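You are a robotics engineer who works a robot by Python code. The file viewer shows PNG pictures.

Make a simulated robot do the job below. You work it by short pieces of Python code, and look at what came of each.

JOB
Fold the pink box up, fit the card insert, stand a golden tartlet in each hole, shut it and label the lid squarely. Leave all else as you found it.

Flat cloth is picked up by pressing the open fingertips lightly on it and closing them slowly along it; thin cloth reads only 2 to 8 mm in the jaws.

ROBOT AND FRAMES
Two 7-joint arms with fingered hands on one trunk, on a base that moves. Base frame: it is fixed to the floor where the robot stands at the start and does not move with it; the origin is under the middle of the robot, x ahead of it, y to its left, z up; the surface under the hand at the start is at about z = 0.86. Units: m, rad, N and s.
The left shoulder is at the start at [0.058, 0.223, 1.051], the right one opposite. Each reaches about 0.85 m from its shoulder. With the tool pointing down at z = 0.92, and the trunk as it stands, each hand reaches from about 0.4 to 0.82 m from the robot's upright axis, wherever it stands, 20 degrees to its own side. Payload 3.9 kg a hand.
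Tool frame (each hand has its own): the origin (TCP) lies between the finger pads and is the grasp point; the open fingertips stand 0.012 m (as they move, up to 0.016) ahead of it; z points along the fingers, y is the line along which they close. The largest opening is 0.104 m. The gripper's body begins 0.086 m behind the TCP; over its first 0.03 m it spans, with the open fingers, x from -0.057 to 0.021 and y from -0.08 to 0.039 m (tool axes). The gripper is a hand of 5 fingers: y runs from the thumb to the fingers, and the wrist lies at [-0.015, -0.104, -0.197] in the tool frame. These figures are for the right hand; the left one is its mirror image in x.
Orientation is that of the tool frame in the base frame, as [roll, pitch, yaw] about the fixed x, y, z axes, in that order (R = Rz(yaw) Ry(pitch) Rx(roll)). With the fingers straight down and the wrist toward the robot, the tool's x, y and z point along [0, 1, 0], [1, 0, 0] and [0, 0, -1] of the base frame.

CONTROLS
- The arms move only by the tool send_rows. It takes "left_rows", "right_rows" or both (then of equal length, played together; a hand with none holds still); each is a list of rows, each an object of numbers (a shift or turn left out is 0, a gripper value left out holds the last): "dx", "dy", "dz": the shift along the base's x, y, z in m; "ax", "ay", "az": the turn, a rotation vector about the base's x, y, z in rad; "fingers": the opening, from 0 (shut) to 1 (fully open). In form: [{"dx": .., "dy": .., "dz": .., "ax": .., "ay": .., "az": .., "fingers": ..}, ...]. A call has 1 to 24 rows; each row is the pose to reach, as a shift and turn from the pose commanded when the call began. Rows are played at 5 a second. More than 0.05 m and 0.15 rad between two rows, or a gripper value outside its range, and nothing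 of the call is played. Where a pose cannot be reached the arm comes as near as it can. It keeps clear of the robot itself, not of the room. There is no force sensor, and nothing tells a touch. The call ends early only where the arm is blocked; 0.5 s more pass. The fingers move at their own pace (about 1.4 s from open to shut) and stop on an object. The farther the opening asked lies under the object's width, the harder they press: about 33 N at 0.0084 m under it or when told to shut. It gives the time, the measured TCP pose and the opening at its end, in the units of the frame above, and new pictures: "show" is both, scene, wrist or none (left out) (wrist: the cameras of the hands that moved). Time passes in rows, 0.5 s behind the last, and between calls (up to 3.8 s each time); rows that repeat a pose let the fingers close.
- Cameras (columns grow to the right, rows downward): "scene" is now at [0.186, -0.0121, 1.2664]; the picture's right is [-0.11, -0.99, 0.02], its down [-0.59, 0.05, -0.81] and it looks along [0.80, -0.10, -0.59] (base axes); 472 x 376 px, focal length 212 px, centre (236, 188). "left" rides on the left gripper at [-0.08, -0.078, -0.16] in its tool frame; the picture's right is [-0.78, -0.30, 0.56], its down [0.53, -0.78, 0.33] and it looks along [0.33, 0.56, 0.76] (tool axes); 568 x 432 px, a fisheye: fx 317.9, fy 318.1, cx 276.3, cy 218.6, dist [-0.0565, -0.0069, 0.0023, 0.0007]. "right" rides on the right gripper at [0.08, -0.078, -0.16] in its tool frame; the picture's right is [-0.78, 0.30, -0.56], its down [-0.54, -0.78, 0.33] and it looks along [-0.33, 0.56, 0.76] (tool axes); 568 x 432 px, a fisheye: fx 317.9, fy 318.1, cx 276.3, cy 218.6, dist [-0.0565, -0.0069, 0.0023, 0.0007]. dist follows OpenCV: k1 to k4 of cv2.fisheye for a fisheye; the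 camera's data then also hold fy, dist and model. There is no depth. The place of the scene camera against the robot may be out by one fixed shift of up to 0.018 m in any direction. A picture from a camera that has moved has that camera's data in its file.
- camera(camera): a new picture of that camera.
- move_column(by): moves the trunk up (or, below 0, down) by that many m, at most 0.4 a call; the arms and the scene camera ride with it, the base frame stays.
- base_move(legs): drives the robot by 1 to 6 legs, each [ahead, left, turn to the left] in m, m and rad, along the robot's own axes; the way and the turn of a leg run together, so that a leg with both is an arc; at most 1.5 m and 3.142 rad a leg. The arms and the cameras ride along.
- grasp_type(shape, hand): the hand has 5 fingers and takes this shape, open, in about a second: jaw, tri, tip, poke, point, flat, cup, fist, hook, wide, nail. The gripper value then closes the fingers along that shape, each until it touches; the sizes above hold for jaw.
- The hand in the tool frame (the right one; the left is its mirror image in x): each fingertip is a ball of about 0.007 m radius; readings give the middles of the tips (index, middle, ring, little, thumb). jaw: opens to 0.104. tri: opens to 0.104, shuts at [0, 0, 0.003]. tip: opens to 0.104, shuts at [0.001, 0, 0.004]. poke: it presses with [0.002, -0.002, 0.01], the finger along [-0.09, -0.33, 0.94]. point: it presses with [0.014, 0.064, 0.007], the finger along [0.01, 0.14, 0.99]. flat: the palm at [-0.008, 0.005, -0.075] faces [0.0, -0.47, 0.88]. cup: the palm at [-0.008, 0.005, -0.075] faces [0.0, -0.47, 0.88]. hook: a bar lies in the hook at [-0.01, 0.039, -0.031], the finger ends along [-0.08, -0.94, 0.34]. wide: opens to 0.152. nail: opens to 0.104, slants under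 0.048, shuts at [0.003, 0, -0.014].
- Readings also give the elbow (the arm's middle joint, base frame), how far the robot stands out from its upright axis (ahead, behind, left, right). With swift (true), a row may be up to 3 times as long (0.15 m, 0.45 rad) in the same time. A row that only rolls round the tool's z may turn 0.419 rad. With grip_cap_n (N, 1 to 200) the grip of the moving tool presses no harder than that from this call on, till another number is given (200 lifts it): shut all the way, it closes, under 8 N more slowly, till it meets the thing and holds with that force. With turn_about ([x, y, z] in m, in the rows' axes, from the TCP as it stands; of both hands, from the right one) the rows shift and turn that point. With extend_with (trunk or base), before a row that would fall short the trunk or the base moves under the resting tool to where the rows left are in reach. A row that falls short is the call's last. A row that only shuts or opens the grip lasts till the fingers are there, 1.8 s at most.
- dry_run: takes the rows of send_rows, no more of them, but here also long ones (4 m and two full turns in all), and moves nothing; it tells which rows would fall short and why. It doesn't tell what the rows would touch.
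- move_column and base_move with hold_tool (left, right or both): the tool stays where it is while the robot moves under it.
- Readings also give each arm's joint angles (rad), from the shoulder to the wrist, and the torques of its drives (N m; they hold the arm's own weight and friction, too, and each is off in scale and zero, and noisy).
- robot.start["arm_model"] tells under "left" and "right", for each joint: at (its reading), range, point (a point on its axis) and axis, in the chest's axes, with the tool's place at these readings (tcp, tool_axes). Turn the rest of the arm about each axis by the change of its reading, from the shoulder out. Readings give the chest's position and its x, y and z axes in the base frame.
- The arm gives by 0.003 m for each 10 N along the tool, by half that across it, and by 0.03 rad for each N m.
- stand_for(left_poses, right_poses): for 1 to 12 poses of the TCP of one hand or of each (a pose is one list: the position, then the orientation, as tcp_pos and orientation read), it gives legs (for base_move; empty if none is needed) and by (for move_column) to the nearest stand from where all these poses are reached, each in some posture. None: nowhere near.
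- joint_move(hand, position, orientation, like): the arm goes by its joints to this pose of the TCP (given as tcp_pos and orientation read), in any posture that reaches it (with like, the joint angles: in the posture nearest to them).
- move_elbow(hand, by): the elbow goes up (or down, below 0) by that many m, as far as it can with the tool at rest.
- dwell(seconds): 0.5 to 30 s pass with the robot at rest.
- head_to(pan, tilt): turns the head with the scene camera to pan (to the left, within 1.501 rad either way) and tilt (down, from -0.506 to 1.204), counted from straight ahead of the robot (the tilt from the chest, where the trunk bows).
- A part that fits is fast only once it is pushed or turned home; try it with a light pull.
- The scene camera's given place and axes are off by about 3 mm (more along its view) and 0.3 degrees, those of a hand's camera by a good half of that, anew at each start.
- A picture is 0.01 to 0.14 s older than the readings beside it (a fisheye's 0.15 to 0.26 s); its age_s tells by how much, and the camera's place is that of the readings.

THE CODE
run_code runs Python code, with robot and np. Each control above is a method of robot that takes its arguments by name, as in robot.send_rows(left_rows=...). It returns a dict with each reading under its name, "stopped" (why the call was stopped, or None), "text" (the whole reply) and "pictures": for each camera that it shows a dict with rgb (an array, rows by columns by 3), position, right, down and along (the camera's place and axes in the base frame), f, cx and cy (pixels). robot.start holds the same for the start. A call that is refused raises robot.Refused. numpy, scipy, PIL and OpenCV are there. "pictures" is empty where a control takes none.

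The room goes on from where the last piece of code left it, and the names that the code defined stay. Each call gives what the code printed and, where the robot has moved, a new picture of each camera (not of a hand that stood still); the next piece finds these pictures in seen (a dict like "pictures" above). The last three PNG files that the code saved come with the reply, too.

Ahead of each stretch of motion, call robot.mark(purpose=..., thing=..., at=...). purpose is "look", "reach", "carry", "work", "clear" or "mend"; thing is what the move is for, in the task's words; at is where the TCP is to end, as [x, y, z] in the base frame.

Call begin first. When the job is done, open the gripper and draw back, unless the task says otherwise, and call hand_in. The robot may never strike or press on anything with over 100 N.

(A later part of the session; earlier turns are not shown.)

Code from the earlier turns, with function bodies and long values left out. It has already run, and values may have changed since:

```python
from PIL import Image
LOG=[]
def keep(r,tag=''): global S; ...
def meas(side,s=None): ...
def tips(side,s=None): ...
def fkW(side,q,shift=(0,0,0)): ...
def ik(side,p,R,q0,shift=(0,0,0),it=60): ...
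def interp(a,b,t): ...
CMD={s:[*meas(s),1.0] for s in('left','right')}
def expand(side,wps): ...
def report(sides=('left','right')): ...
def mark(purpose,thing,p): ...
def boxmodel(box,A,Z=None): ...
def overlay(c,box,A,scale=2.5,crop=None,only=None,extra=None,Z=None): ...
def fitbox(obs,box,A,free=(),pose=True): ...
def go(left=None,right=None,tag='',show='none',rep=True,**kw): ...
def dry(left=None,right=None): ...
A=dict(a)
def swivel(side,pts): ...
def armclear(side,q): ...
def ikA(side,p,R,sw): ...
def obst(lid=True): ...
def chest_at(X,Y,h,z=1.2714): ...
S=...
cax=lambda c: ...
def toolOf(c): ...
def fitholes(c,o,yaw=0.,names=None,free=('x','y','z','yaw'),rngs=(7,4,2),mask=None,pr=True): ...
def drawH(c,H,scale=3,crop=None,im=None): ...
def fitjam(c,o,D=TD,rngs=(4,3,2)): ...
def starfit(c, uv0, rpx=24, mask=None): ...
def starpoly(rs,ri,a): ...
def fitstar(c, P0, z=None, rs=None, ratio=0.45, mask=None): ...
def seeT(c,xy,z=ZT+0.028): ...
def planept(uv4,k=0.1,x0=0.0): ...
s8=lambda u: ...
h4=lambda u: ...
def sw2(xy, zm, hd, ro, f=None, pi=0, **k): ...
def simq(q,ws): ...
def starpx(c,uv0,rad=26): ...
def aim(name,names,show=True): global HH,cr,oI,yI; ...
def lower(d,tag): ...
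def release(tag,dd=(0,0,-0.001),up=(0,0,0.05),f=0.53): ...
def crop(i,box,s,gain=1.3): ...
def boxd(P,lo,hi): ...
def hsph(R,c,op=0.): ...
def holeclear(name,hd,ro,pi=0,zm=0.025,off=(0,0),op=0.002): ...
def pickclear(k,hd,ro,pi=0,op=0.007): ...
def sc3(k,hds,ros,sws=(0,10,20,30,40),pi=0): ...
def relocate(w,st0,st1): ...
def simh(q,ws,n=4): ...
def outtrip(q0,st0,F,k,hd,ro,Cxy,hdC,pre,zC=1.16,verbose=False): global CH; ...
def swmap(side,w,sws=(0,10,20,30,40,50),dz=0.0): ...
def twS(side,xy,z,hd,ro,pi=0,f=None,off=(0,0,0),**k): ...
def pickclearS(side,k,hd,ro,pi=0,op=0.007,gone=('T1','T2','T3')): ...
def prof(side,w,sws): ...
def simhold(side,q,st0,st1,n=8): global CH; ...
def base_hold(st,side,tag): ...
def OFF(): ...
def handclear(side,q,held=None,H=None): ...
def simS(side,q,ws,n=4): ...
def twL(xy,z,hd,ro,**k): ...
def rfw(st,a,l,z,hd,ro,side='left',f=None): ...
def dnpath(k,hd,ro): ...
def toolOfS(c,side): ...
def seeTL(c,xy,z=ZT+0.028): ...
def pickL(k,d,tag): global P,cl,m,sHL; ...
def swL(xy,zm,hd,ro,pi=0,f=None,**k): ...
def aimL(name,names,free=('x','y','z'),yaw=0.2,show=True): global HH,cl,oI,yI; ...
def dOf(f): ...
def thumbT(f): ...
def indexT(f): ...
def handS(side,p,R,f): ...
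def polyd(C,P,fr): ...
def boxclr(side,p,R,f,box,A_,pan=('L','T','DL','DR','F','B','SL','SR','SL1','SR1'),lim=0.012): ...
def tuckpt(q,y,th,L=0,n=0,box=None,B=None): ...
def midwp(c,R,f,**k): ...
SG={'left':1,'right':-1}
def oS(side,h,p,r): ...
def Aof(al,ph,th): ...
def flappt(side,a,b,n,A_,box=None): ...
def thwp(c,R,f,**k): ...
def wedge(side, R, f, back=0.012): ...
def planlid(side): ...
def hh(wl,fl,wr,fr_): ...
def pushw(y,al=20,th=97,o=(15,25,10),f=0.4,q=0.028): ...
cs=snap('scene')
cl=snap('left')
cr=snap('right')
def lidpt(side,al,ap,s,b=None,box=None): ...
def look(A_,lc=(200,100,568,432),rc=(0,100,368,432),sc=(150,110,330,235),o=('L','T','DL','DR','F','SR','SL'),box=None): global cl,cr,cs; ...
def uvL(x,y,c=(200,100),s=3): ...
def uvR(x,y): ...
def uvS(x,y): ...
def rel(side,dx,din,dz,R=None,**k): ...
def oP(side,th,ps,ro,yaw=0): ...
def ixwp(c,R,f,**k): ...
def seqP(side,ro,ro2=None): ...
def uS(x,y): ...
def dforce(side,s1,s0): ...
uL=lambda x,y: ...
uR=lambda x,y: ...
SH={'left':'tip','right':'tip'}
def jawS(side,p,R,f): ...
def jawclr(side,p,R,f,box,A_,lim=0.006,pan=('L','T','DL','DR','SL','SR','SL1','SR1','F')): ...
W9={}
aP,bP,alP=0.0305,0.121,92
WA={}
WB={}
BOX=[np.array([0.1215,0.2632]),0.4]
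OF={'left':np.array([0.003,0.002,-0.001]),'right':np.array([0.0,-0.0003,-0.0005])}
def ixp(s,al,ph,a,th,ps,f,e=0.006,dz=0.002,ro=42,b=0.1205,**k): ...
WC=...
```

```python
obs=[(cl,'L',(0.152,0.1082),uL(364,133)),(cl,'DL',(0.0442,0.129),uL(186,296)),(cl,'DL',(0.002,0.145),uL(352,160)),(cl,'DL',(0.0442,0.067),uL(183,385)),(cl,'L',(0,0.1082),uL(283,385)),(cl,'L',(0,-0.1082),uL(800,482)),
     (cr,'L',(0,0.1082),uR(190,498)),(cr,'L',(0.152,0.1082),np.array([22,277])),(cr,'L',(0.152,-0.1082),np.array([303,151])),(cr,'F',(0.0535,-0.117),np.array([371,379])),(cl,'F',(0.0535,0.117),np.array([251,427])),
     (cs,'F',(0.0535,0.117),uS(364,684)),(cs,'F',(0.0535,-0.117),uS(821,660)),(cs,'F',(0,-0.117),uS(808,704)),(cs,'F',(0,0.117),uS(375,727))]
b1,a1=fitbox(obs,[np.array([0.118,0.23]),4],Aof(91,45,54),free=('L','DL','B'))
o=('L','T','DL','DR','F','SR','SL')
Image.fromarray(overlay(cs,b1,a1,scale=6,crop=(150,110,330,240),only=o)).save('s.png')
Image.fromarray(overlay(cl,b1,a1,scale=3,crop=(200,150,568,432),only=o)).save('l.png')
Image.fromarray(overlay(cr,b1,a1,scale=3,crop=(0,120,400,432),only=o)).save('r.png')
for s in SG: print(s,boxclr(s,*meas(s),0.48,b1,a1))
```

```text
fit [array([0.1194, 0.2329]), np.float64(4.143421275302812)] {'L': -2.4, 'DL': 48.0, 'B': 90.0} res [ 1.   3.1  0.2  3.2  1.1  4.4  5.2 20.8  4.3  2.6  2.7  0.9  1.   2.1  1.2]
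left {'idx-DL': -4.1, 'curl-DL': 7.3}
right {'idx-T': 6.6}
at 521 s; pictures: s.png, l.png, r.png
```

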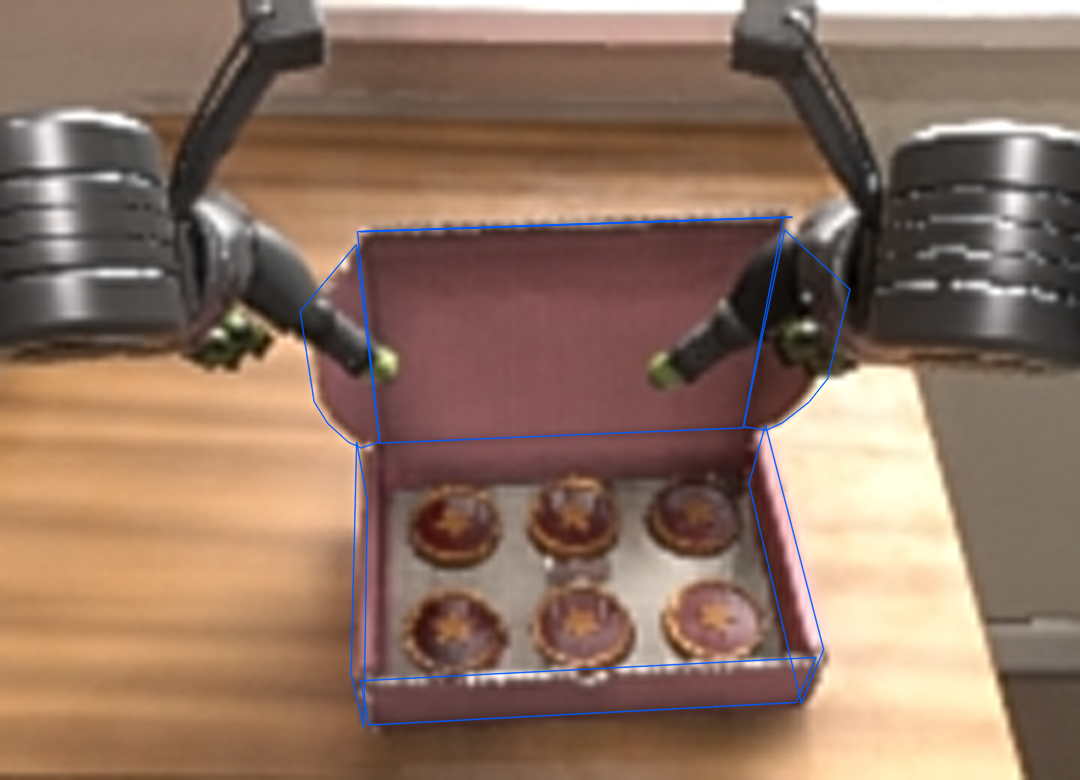

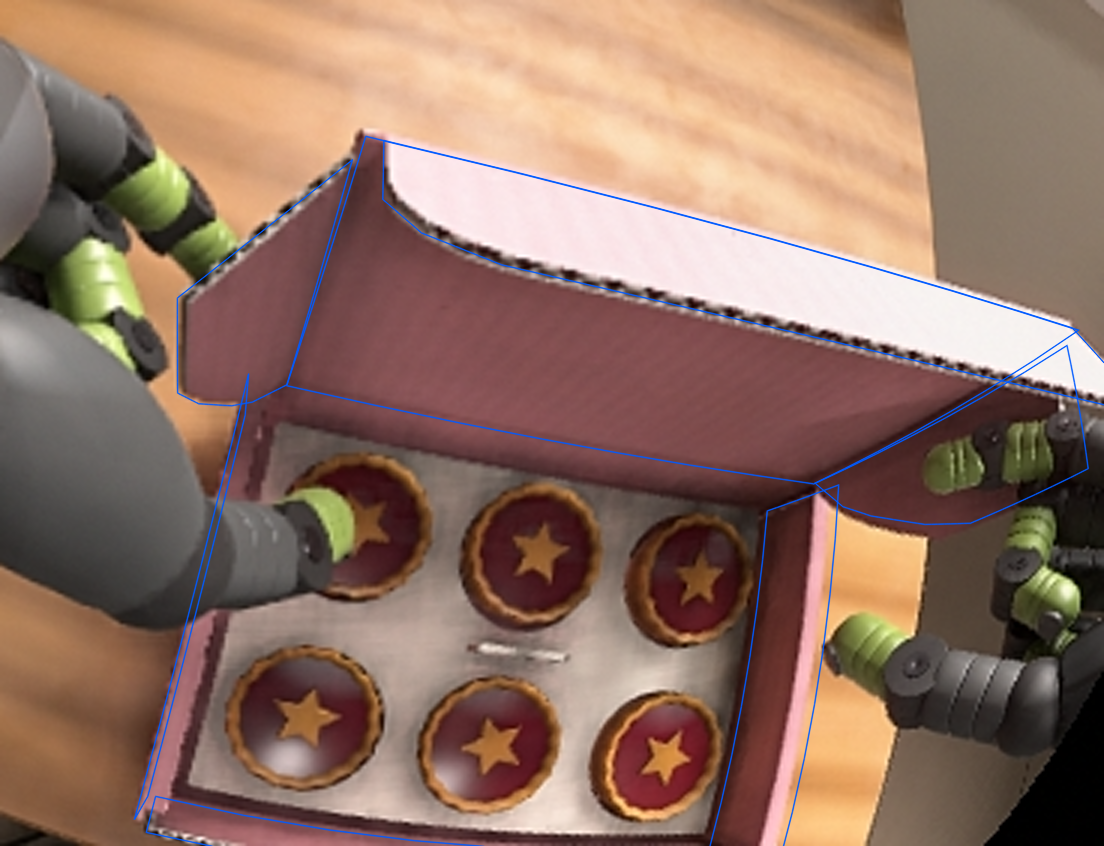

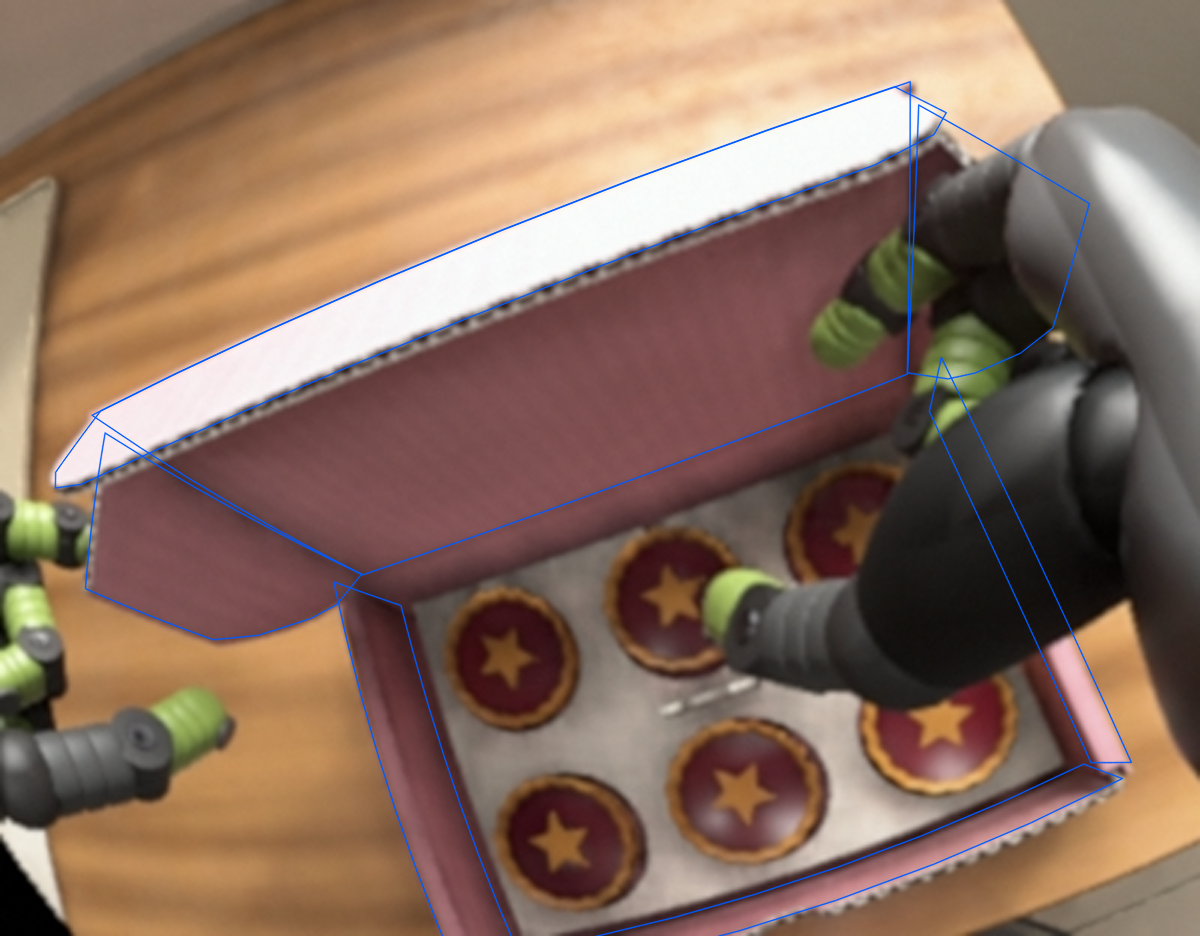

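```python
BOX=[np.array([0.1196,0.2326]),4.1]; A.update(B=88,T=54,L=-0.4)
def Aof(al,ph,th,B=None): 
    B=B or A['B']; return {**A,'B':B,'L':180-B-al,'DL':ph,'DR':ph,'T':th}
BT=[np.array([0.122,0.238]),2.0]
def t2(side,al,ph,a,b,th,ps,ro,f,box,e=0.0,dr=0.0,**k):
    A_=Aof(al,ph,54); P,fr=boxmodel(box,A_)
    c=flappt(side,a,b,-0.0075,A_,box)-SG[side]*e*fr['L'][2]-dr*fr['L'][1]
    return thwp(c,oP(side,th,ps,ro,box[1]),f,**k),box,A_
def idxinfo(side,w,box,A_):
    F=boxmodel(box,A_)[1]['L']; i=w['p']+w['R']@indexT(w['f'])-F[0]; return np.round([i@F[1],SG[side]*i@F[2],-i@F[3]],3).tolist()
OB=obst(False)
for th,ro,f in((-30,35,0.28),(-30,45,0.28),(-36,40,0.31),(-30,55,0.28)):
    print(th,ro,f)
    seq={s:[t2(s,92,48,0.032,0.108,th,-12,ro,f,BOX),t2(s,91,75,0.029,0.108,th,-12,ro,f,BT),t2(s,90,97,0.027,0.108,th,-12,ro,f,BT),t2(s,68,97,0.027,0.108,th,-25,ro,f,BT),t2(s,46,97,0.027,0.108,th,-38,ro,f,BT),t2(s,26,97,0.027,0.108,th,-50,ro,f,BT)] for s in SG}
    q={s:np.array(S[s+'_joint angles']) for s in SG}
    for i in range(6):
        r={s:simS(s,q[s],[seq[s][i][0]],n=8) for s in SG}
        for s in SG: q[s]=r[s][0]
        w,b,A_=seq['left'][i]
        print('  ',idxinfo('left',w,b,A_),boxclr('left',w['p'],w['R'],f,b,A_,lim=0.006),'hh',hh(w,f,seq['right'][i][0],f),'| L',r['left'][1],r['left'][2],r['left'][3],round(q['left'][5],2),r['left'][5],'| R',r['right'][2],r['right'][3],round(q['right'][5],2),r['right'][5])
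```

```text
-30 35 0.28
   [0.116, 0.113, 0.018] {'th-DL': -1.9} hh 0.212 | L {'card': 0.085} 0.35 0.0 -0.48 6 | R 0.41 0.0 -0.76 -1
   [0.116, 0.101, 0.01] {'idx-L': 2.5, 'th-DL': -2.0} hh 0.188 | L {'card': 0.085} 0.77 0.0 -0.51 5 | R 0.61 0.0 -0.66 1
   [0.115, 0.09, 0.009] {'idx-L': 1.0, 'curl-L': 4.9, 'th-DL': -2.0, 'curl-DL': 6.0} hh 0.166 | L {'card': 0.091} 0.78 0.0 -0.48 6 | R 0.66 0.0 -0.63 2
   [0.109, 0.09, 0.01] {'idx-L': 1.7, 'th-DL': -2.0} hh 0.166 | L {'card': 0.103} 0.32 0.0 0.09 29 | R 0.69 0.0 -0.31 4
   [0.103, 0.09, 0.009] {'idx-L': 1.5, 'th-DL': -1.9} hh 0.166 | L {} 0.31 0.0 0.38 27 | R 0.75 0.0 -0.07 3
   [0.098, 0.09, 0.008] {'idx-L': 0.5, 'th-DL': -1.9} hh 0.166 | L {} 0.33 0.0 0.62 26 | R 0.73 0.0 -0.16 -19
-30 45 0.28
   [0.116, 0.113, 0.018] {'th-DL': -2.1} hh 0.212 | L {'card': 0.052} 0.42 0.0 -0.64 -4 | R 0.48 0.0 -0.94 -7
   [0.116, 0.101, 0.01] {'idx-L': 2.5, 'th-DL': -2.1} hh 0.188 | L {'card': 0.053} 0.64 0.0 -0.67 -5 | R 0.5 0.0 -0.83 -6
   [0.115, 0.09, 0.009] {'idx-L': 1.0, 'th-DL': -2.1} hh 0.167 | L {'card': 0.059} 0.64 0.0 -0.64 -5 | R 0.53 0.0 -0.8 -5
   [0.109, 0.09, 0.01] {'idx-L': 1.7, 'th-DL': -2.1} hh 0.167 | L {'card': 0.071} 0.67 0.0 -0.36 -3 | R 0.54 0.0 -0.53 -5
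   [0.103, 0.09, 0.009] {'idx-L': 1.5, 'th-DL': -2.1} hh 0.167 | L {'card': 0.099} 0.79 0.0 -0.15 -5 | R 0.53 0.0 -0.37 -8
   [0.098, 0.09, 0.008] {'idx-L': 0.5, 'th-DL': -2.0} hh 0.167 | L {'card': 0.118} 0.79 0.0 -0.19 -22 | R 0.45 0.0 -0.37 -18
-36 40 0.31
   [0.116, 0.107, 0.018] {'th-DL': -2.0} hh 0.2 | L {'card': 0.063} 0.43 0.0 -0.69 -2 | R 0.47 0.0 -0.98 -5
   [0.116, 0.095, 0.01] {'idx-L': 2.5, 'th-DL': -2.1} hh 0.176 | L {'card': 0.064} 0.64 0.0 -0.72 -2 | R 0.53 0.0 -0.87 -4
   [0.115, 0.084, 0.009] {'idx-L': 1.0, 'curl-L': 3.4, 'th-DL': -2.0, 'curl-DL': 4.4} hh 0.154 | L {'card': 0.071} 0.65 0.0 -0.7 -2 | R 0.56 0.0 -0.84 -3
   [0.109, 0.084, 0.01] {'idx-L': 1.7, 'curl-L': 5.4, 'th-DL': -2.0} hh 0.154 | L {'card': 0.082} 0.68 0.0 -0.37 1 | R 0.58 0.0 -0.55 -2
   [0.103, 0.084, 0.009] {'idx-L': 1.5, 'th-DL': -2.0} hh 0.154 | L {'card': 0.109} 0.78 0.0 -0.04 7 | R 0.65 0.0 -0.32 -4
   [0.098, 0.084, 0.008] {'idx-L': 0.6, 'th-DL': -1.9} hh 0.154 | L {} 0.74 0.0 0.24 11 | R 0.58 0.0 -0.27 -13
-30 55 0.28
   [0.116, 0.113, 0.017] {'th-DL': -2.2} hh 0.212 | L {'card': 0.025} 0.21 0.0 0.69 32 | R 0.4 0.0 -1.14 -13
   [0.116, 0.101, 0.01] {'idx-L': 2.4, 'th-DL': -2.3} hh 0.188 | L {'card': 0.025} 0.37 0.0 0.72 32 | R 0.42 0.0 -1.0 -12
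   [0.115, 0.09, 0.009] {'idx-L': 0.9, 'th-DL': -2.2} hh 0.167 | L {'card': 0.033} 0.37 0.0 0.69 31 | R 0.43 0.0 -0.97 -11
   [0.109, 0.09, 0.009] {'idx-L': 1.6, 'th-DL': -2.2} hh 0.167 | L {'card': 0.044} 0.39 0.0 0.45 21 | R 0.44 0.0 -0.74 -11
   [0.104, 0.09, 0.009] {'idx-L': 1.4, 'th-DL': -2.1} hh 0.167 | L {'card': 0.067} 0.58 0.0 0.33 9 | R 0.39 0.0 -0.61 -14
   [0.098, 0.09, 0.008] {'idx-L': 0.5, 'th-DL': -2.1} hh 0.167 | L {'card': 0.084} 0.87 0.0 0.34 0 | R 0.34 0.0 -0.61 -19
at 521 s; pictures: none, as the robot has not moved
```

```python
def simQ(side,q,ws,n=6):
    cur=fkW(side,q)[:2]; q=np.array(q,float); mm=9; m6=9; cd=9; dq=0; sw=[]
    for w in ws:
        for t in np.linspace(0,1,n+1)[1:]:
            q2,e,m,pts=ik(side,*interp(cur,(w['p'],w['R']),t),q); dq=max(dq,np.abs(q2-q).max()); q=q2; mm=min(mm,m-10*e*(e>0.002)); m6=min(m6,abs(q[5]))
            cd=min(cd,armclear(side,q)[0]['card'])
        sw.append(round(swivel(side,pts))); cur=(w['p'],w['R'])
    return q,dict(m=round(float(mm),2),q6=round(float(m6),2),card=round(cd,3),dq=round(float(dq),2),sw=sw)
for z in(1.2714,1.19):
  CH=None if z>1.27 else chest_at(-0.3837,0.2582,1.0,z)
  for th,ro,f,p0,p1 in((-30,42,0.28,-10,-45),(-36,42,0.31,-10,-45),(-36,46,0.31,-8,-42),(-42,40,0.36,-8,-42)):
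    seq={s:[t2(s,92,48,0.032,0.108,th,p0,ro,f,BOX)[0],t2(s,90,97,0.027,0.108,th,p0,ro,f,BT)[0]]+[t2(s,al,97,0.027,0.108,th,p0+(p1-p0)*(90-al)/64,ro,f,BT)[0] for al in(68,46,26)] for s in SG}
    for s in SG:
        for dsw in((None,-12) if s=='left' else (None,)):
            q=ik(s,*meas(s),S[s+'_joint angles'])[0]
            if dsw is not None: q=min([x for m,x in ikA(s,*meas(s),dsw)],key=lambda x:np.abs(x-q).sum())
            q1,r1=simQ(s,q,seq[s][:1],10); q2,r2=simQ(s,q1,seq[s][1:])
            print(z,th,ro,p1,s,dsw,r1,r2)
CH=None
```

```text
1.2714 -30 42 -45 left None {'m': 0.48, 'q6': 0.2, 'card': 0.06, 'dq': 0.62, 'sw': [-1]} {'m': 0.67, 'q6': 0.0, 'card': 0.062, 'dq': 0.19, 'sw': [-1, 2, 5, -12]}
1.2714 -30 42 -45 left -12 {'m': 0.63, 'q6': 0.52, 'card': 0.06, 'dq': 0.34, 'sw': [-12]} {'m': 0.76, 'q6': 0.0, 'card': 0.062, 'dq': 0.06, 'sw': [-12, -9, -5, -5]}
1.2714 -30 42 -45 right None {'m': 0.51, 'q6': 0.29, 'card': 0.47, 'dq': 0.66, 'sw': [-5]} {'m': 0.53, 'q6': 0.28, 'card': 0.545, 'dq': 0.07, 'sw': [-3, -2, -4, -14]}
1.2714 -36 42 -45 left None {'m': 0.48, 'q6': 0.24, 'card': 0.055, 'dq': 0.55, 'sw': [-3]} {'m': 0.62, 'q6': 0.09, 'card': 0.058, 'dq': 0.07, 'sw': [-4, -1, 1, -6]}
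1.2714 -36 42 -45 left -12 {'m': 0.64, 'q6': 0.57, 'card': 0.055, 'dq': 0.35, 'sw': [-15]} {'m': 0.78, 'q6': 0.15, 'card': 0.058, 'dq': 0.07, 'sw': [-15, -12, -9, -11]}
1.2714 -36 42 -45 right None {'m': 0.49, 'q6': 0.27, 'card': 0.47, 'dq': 0.6, 'sw': [-6]} {'m': 0.51, 'q6': 0.33, 'card': 0.54, 'dq': 0.07, 'sw': [-5, -4, -4, -10]}
1.2714 -36 46 -42 left None {'m': 0.56, 'q6': 0.27, 'card': 0.042, 'dq': 0.57, 'sw': [-6]} {'m': 0.57, 'q6': 0.24, 'card': 0.045, 'dq': 0.07, 'sw': [-7, -5, -5, -10]}
1.2714 -36 46 -42 left -12 {'m': 0.64, 'q6': 0.57, 'card': 0.042, 'dq': 0.35, 'sw': [-18]} {'m': 0.79, 'q6': 0.32, 'card': 0.045, 'dq': 0.07, 'sw': [-18, -15, -14, -17]}
1.2714 -36 46 -42 right None {'m': 0.47, 'q6': 0.3, 'card': 0.471, 'dq': 0.59, 'sw': [-8]} {'m': 0.48, 'q6': 0.44, 'card': 0.544, 'dq': 0.08, 'sw': [-7, -6, -6, -10]}
1.2714 -42 40 -42 left None {'m': 0.58, 'q6': 0.34, 'card': 0.062, 'dq': 0.53, 'sw': [-4]} {'m': 0.61, 'q6': 0.11, 'card': 0.065, 'dq': 0.08, 'sw': [-5, -2, 1, 1]}
1.2714 -42 40 -42 left -12 {'m': 0.64, 'q6': 0.62, 'card': 0.062, 'dq': 0.34, 'sw': [-17]} {'m': 0.8, 'q6': 0.25, 'card': 0.065, 'dq': 0.08, 'sw': [-17, -14, -11, -9]}
1.2714 -42 40 -42 right None {'m': 0.52, 'q6': 0.34, 'card': 0.47, 'dq': 0.58, 'sw': [-6]} {'m': 0.52, 'q6': 0.35, 'card': 0.531, 'dq': 0.08, 'sw': [-5, -4, -3, -5]}
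1.19 -30 42 -45 left None {'m': 0.57, 'q6': 0.53, 'card': 0.06, 'dq': 0.32, 'sw': [-4]} {'m': 0.56, 'q6': 0.16, 'card': 0.062, 'dq': 0.18, 'sw': [-4, 0, 4, -8]}
1.19 -30 42 -45 left -12 {'m': 0.57, 'q6': 0.75, 'card': 0.06, 'dq': 0.26, 'sw': [-17]} {'m': 0.56, 'q6': 0.21, 'card': 0.062, 'dq': 0.07, 'sw': [-17, -13, -10, -12]}
1.19 -30 42 -45 right None {'m': 0.55, 'q6': 0.56, 'card': 0.47, 'dq': 0.37, 'sw': [-8]} {'m': 0.61, 'q6': 0.19, 'card': 0.545, 'dq': 0.08, 'sw': [-6, -4, -2, -6]}
1.19 -36 42 -45 left None {'m': 0.57, 'q6': 0.57, 'card': 0.055, 'dq': 0.34, 'sw': [-6]} {'m': 0.59, 'q6': 0.15, 'card': 0.058, 'dq': 0.13, 'sw': [-7, -4, 1, -2]}
1.19 -36 42 -45 left -12 {'m': 0.57, 'q6': 0.78, 'card': 0.055, 'dq': 0.27, 'sw': [-19]} {'m': 0.59, 'q6': 0.26, 'card': 0.058, 'dq': 0.06, 'sw': [-19, -16, -12, -11]}
1.19 -36 42 -45 right None {'m': 0.55, 'q6': 0.59, 'card': 0.47, 'dq': 0.39, 'sw': [-9]} {'m': 0.59, 'q6': 0.28, 'card': 0.54, 'dq': 0.07, 'sw': [-8, -6, -4, -4]}
1.19 -36 46 -42 left None {'m': 0.57, 'q6': 0.56, 'card': 0.042, 'dq': 0.34, 'sw': [-9]} {'m': 0.65, 'q6': 0.19, 'card': 0.045, 'dq': 0.06, 'sw': [-9, -7, -4, -3]}
1.19 -36 46 -42 left -12 {'m': 0.57, 'q6': 0.79, 'card': 0.042, 'dq': 0.27, 'sw': [-21]} {'m': 0.65, 'q6': 0.35, 'card': 0.045, 'dq': 0.06, 'sw': [-22, -19, -16, -14]}
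1.19 -36 46 -42 right None {'m': 0.54, 'q6': 0.59, 'card': 0.471, 'dq': 0.39, 'sw': [-11]} {'m': 0.55, 'q6': 0.41, 'card': 0.544, 'dq': 0.07, 'sw': [-9, -8, -6, -7]}
1.19 -42 40 -42 left None {'m': 0.57, 'q6': 0.62, 'card': 0.059, 'dq': 0.33, 'sw': [-8]} {'m': 0.62, 'q6': 0.21, 'card': 0.062, 'dq': 0.1, 'sw': [-8, -5, -2, 1]}
1.19 -42 40 -42 left -12 {'m': 0.57, 'q6': 0.83, 'card': 0.059, 'dq': 0.27, 'sw': [-21]} {'m': 0.62, 'q6': 0.41, 'card': 0.061, 'dq': 0.07, 'sw': [-21, -18, -14, -12]}
1.19 -42 40 -42 right None {'m': 0.56, 'q6': 0.62, 'card': 0.47, 'dq': 0.38, 'sw': [-10]} {'m': 0.59, 'q6': 0.37, 'card': 0.531, 'dq': 0.08, 'sw': [-8, -7, -5, -3]}
at 521 s; pictures: none, as the robot has not moved
```

```python
TH2,RO2,F2=-36,46,0.31
BT=[np.array([0.121,0.234]),3.0]
WD={}
for s in SG:
    p0,R0,_=CMD[s]; i0=p0+R0@indexT(0.48); pre=t2(s,92,48,0.031,0.108,TH2,-8,RO2,F2,BOX,e=-0.022)[0]
    Ri=lambda t:interp((np.zeros(3),R0),(np.zeros(3),pre['R']),t)[1]
    if s=='left':
        WD[s]=[ixwp(i0+[0.004,0.014,0.002],Ri(0.06),0.48),ixwp(i0+[0.016,0.03,0.002],Ri(0.35),0.42),ixwp(i0+[0.03,0.025,-0.002],Ri(0.7),0.36),dict(pre)]
    else:
        WD[s]=[ixwp(i0+[-0.012,-0.014,0.006],Ri(0.06),0.48),ixwp(i0+[-0.018,-0.05,0.014],Ri(0.17),0.46),ixwp(i0+[-0.008,-0.082,0.016],Ri(0.35),0.42),ixwp(i0+[0.03,-0.088,0.006],Ri(0.7),0.36),dict(pre)]
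    for w in WD[s]: w['v']=0.04; w['w']=0.135
    for x in expand(s,WD[s]): print(s,x[0].round(3),boxclr(s,*x,BOX,Aof(92.4,45,54)),boxclr(s,*x,BOX,Aof(92.4,60,54)))
    q=np.array(S[s+'_joint angles'])
    if s=='left': q=min([x for m,x in ikA(s,*meas(s),-12)],key=lambda x:np.abs(x-q).sum()); print('elbow',fkW(s,q)[2][3])
    print(simQ(s,q,WD[s],4))
```

```text
left [0.154 0.37  1.042] {'idx-DL': 10.5} {}
left [0.158 0.379 1.041] {} {}
left [0.162 0.388 1.04 ] {} {}
left [0.166 0.397 1.039] {} {}
left [0.171 0.398 1.038] {} {}
left [0.175 0.4   1.036] {} {}
left [0.179 0.401 1.034] {} {}
left [0.184 0.403 1.033] {} {}
left [0.188 0.396 1.031] {} {}
left [0.191 0.389 1.03 ] {} {}
left [0.195 0.383 1.029] {'th-DL': 11.5} {}
elbow [-0.13    0.6788  1.188 ]
(array([ 1.1568,  0.5995, -1.1524,  1.0442,  2.0914, -0.9759, -0.291 ]), {'m': 0.62, 'q6': 0.59, 'card': 0.023, 'dq': 0.31, 'sw': [-11, -7, -8, -18]})
right [0.137 0.159 1.046] {} {}
right [0.133 0.138 1.05 ] {} {'idx-DR': 7.3}
right [0.13  0.118 1.053] {} {'idx-DR': 6.4}
right [0.135 0.098 1.054] {'idx-DR': 11.4} {'idx-DR': 9.9}
right [0.14  0.079 1.054] {} {}
right [0.151 0.074 1.051] {} {}
right [0.162 0.07  1.047] {} {}
right [0.173 0.065 1.044] {} {}
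right [0.183 0.061 1.041] {} {}
right [0.194 0.072 1.037] {} {}
right [0.205 0.084 1.033] {} {}
right [0.216 0.095 1.029] {'th-DR': 11.5} {}
(array([ 1.3215,  0.5191, -1.4191,  0.6249,  2.4565, -1.221 , -0.6599]), {'m': 0.41, 'q6': 0.38, 'card': 0.463, 'dq': 0.47, 'sw': [8, 9, 13, 3, -5]})
at 521 s; pictures: none, as the robot has not moved
```

```python
s='left'; p0,R0,_=CMD[s]; i0=p0+R0@indexT(0.48); pre=t2(s,92,48,0.031,0.108,TH2,-8,44,F2,BOX,e=-0.011)[0]
Ri=lambda t:interp((np.zeros(3),R0),(np.zeros(3),pre['R']),t)[1]
WD[s]=[ixwp(i0+[0.005,0.012,0.002],Ri(0.08),0.48),ixwp(i0+[0.018,0.018,0.002],Ri(0.38),0.44),ixwp(i0+[0.03,0.008,-0.002],Ri(0.7),0.38),dict(pre)]
for w in WD[s]: w['v']=0.04; w['w']=0.135
for x in expand(s,WD[s]): print(s,x[0].round(3),boxclr(s,*x,BOX,Aof(92.4,43,54)))
q=min([x for m,x in ikA(s,*meas(s),-12)],key=lambda x:np.abs(x-np.array(S[s+'_joint angles'])).sum()); r=simQ(s,q,WD[s],4); print(r)
if r[1]['card']>0.033:
    mark('mend','side flaps of the lid',WD['left'][-1]['p'])
    keep(robot.move_elbow(hand='left',by=-0.08),'elbowL2'); report(['left'])
    if dry(left=WD['left'],right=WD['right']):
        go(left=WD['left'],right=WD['right'],tag='toT2',grip_cap_n=200)
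        look(Aof(92.4,45,54),lc=(200,100,568,432),rc=(0,100,368,432),sc=(150,110,340,240))
```

```text
left [0.155 0.369 1.042] {'idx-DL': 8.4}
left [0.159 0.374 1.041] {}
left [0.163 0.38  1.04 ] {}
left [0.167 0.386 1.039] {}
left [0.172 0.386 1.037] {}
left [0.178 0.386 1.035] {'th-DL': 8.9}
left [0.183 0.386 1.032] {'th-DL': 6.1}
left [0.187 0.381 1.031] {'th-DL': 1.6}
left [0.192 0.376 1.03 ] {'th-DL': -0.1}
left [0.196 0.371 1.029] {'th-DL': 2.1}
(array([ 1.1724,  0.5955, -1.182 ,  1.0817,  2.0535, -0.9346, -0.2513]), {'m': 0.62, 'q6': 0.59, 'card': 0.039, 'dq': 0.27, 'sw': [-11, -7, -7, -17]})
left tcp [0.1476 0.3522 1.0415] meas-cmd mm [-3.9 -2.   1.2] rot deg [0.2 0.1 0.3] w 0.0484 q [1.239, 0.698, -1.363, 1.906, 0.684, -1.258, 2.101] elbow [-0.13  0.68  1.19]
   tips [[0.1734, 0.3689, 1.0321], [0.1274, 0.3818, 1.0759], [0.1158, 0.395, 1.072], [0.107, 0.4043, 1.0726], [0.1222, 0.3324, 1.0442]]
left every row is in reach
right every row is in reach
toT2 rows 12 t 526.4
left tcp [0.1937 0.3701 1.0308] meas-cmd mm [-2.2 -1.4  1.6] rot deg [-0.  -0.2  0.1] w 0.0331 q [1.157, 0.613, -1.159, 1.126, 2.026, -0.927, -0.225] elbow [-0.12  0.66  1.17]
   tips [[0.2115, 0.355, 1.0304], [0.2064, 0.4068, 1.0617], [0.2144, 0.4219, 1.0582], [0.22, 0.4335, 1.0556], [0.1731, 0.3816, 1.0257]]
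right tcp [0.2151 0.0946 1.0297] meas-cmd mm [-0.6 -0.4  0.5] rot deg [0.  0.  0.1] w 0.0333 q [1.311, 0.539, -1.379, 0.672, 2.419, -1.211, -0.634] elbow [-0.09 -0.11  1.21]
   tips [[0.2311, 0.1119, 1.0296], [0.2336, 0.0601, 1.0589], [0.2434, 0.0466, 1.0532], [0.2518, 0.0359, 1.0499], [0.196, 0.0799, 1.0245]]
at 526 s; pictures: scene, right, left, s.png, l.png, r.png
```

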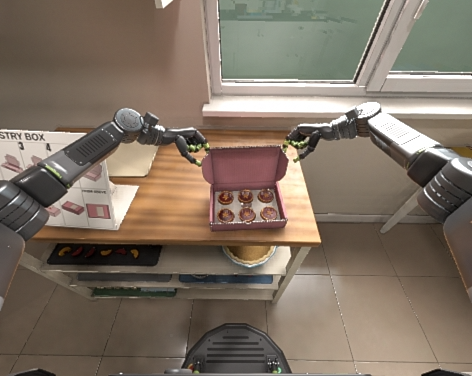

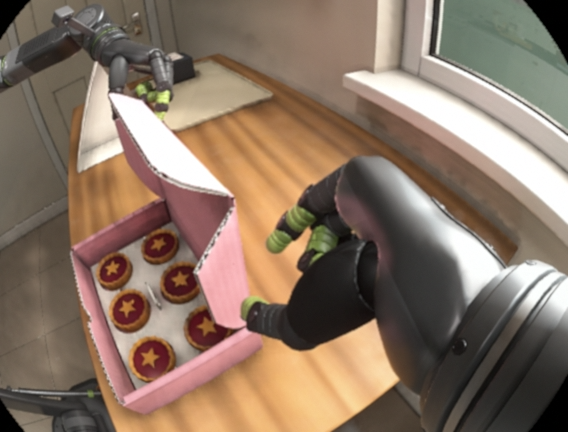

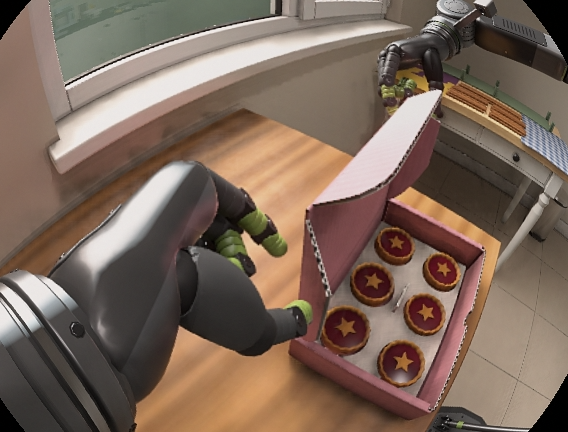

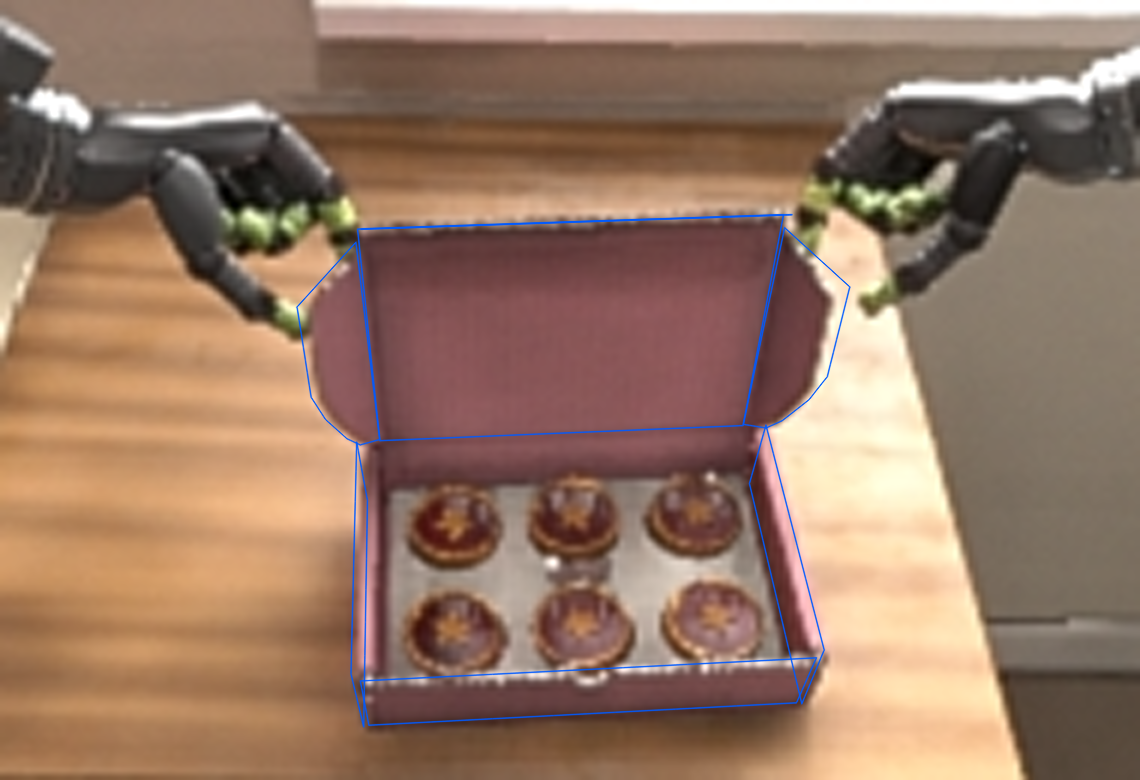

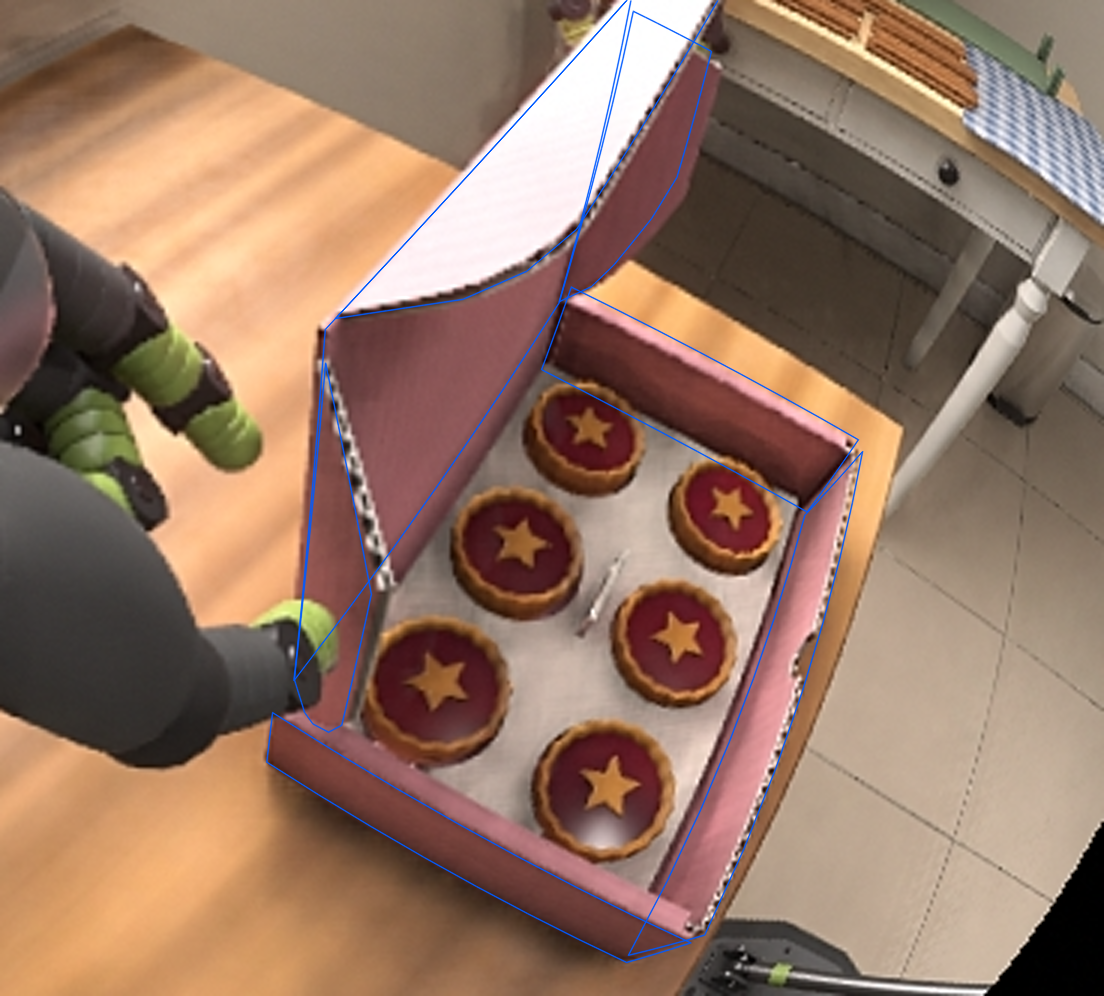

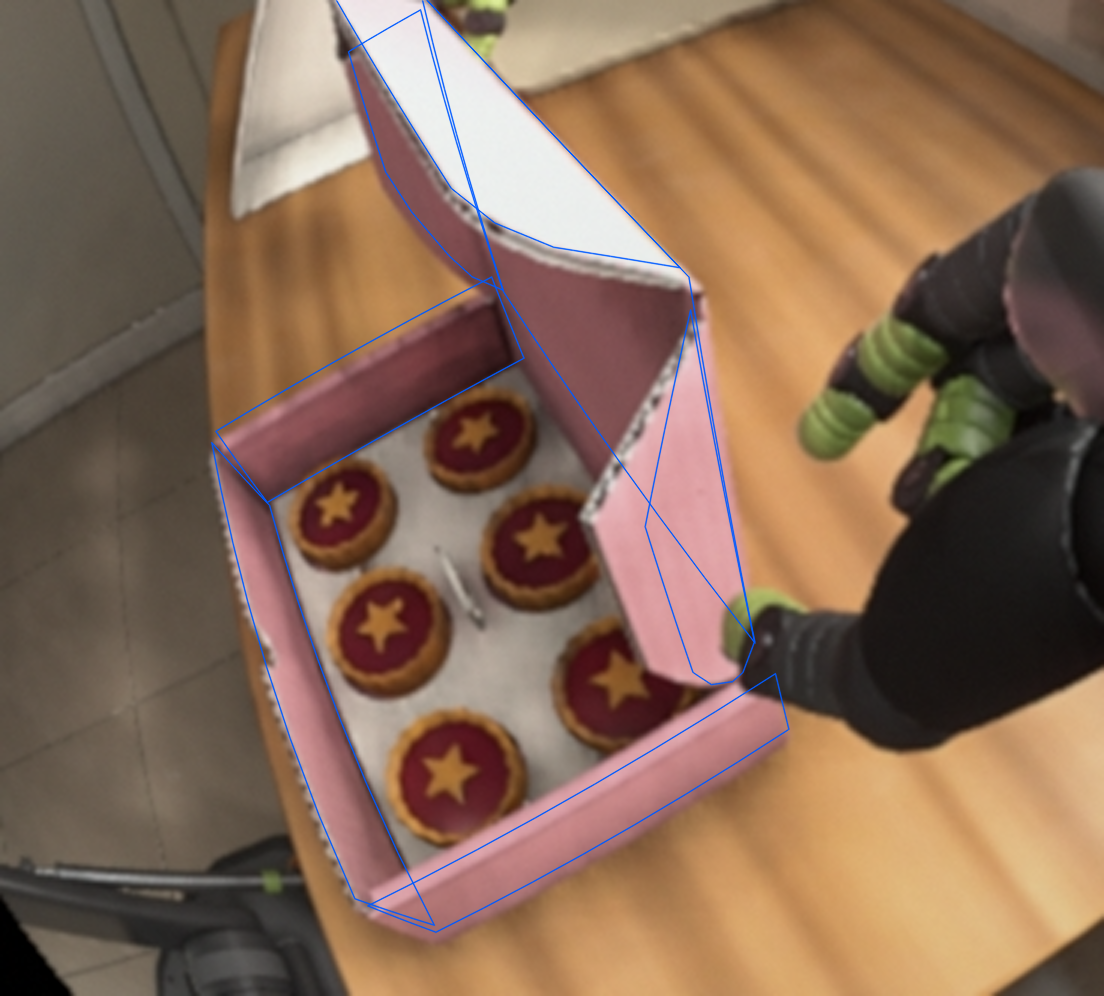

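```python
BOX=[np.array([0.1196,0.2322]),4.0]
OF={'left':np.array([0.0025,0.0015,-0.0012]),'right':np.array([0.0,0.0,-0.001])}
RO={'left':44,'right':46}
def t2w(s,al,ph,a,ps,e,dr=0.0,b=0.108,box=None,**k):
    w=t2(s,al,ph,a,b,TH2,ps,RO[s],F2,box or BOX,e=e,dr=dr,**k)[0]; w['p']=w['p']+OF[s]; return w
FS=[(92.4,56,0.031,0),(92.4,68,0.030,0.001),(92,80,0.0285,0.003),(91.5,91,0.0275,0.005),(91,100,0.027,0.006)]
WE={s:[t2w(s,al,ph,a,-8,e,dr=0.001*(ph>60),v=0.015) for al,ph,a,e in FS] for s in SG}
mark('work','side flaps of the lid',WE['left'][-1]['p'])
n0=len(LOG)
go(left=WE['left'],right=WE['right'],tag='T2fold')
print(S['left_fingertips'][0],S['left_fingertips'][4],S['right_fingertips'][0],S['right_fingertips'][4])
for s in SG: print(s,dforce(s,LOG[-1][1],LOG[n0-1][1]))
look(Aof(91,100,54),lc=(200,100,568,432),rc=(0,100,368,432),sc=(150,110,340,240))
```

```text
T2fold rows 6 t 528.2
left tcp [0.1874 0.3295 1.0268] meas-cmd mm [-2.2 -1.6 -0.2] rot deg [-0.  -0.1 -0. ] w 0.033 q [1.175, 0.576, -1.225, 1.182, 1.995, -0.843, -0.141] elbow [-0.11  0.65  1.17]
   tips [[0.2052, 0.3144, 1.0263], [0.2004, 0.3662, 1.0576], [0.2084, 0.3813, 1.0542], [0.2141, 0.3928, 1.0516], [0.166, 0.3414, 1.0213]]
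right tcp [0.1993 0.1442 1.0283] meas-cmd mm [-0.8 -0.9  1.2] rot deg [-0.   0.1  0.1] w 0.0343 q [1.307, 0.574, -1.442, 0.904, 2.417, -1.035, -0.524] elbow [-0.09 -0.12  1.2 ]
   tips [[0.2153, 0.1615, 1.0282], [0.2177, 0.1098, 1.0575], [0.2275, 0.0962, 1.0519], [0.236, 0.0855, 1.0486], [0.1799, 0.1286, 1.0228]]
[-0.0006, 0.0229, 0.0045] [0.0006, -0.0249, 0.0029] [0.0003, 0.0232, 0.0039] [-0.0013, -0.0254, 0.0025]
left [ 1.5 -4.8  0.5]
right [ 0.3  4.2 -0.9]
at 528 s; pictures: scene, right, left, s.png, l.png, r.png
```

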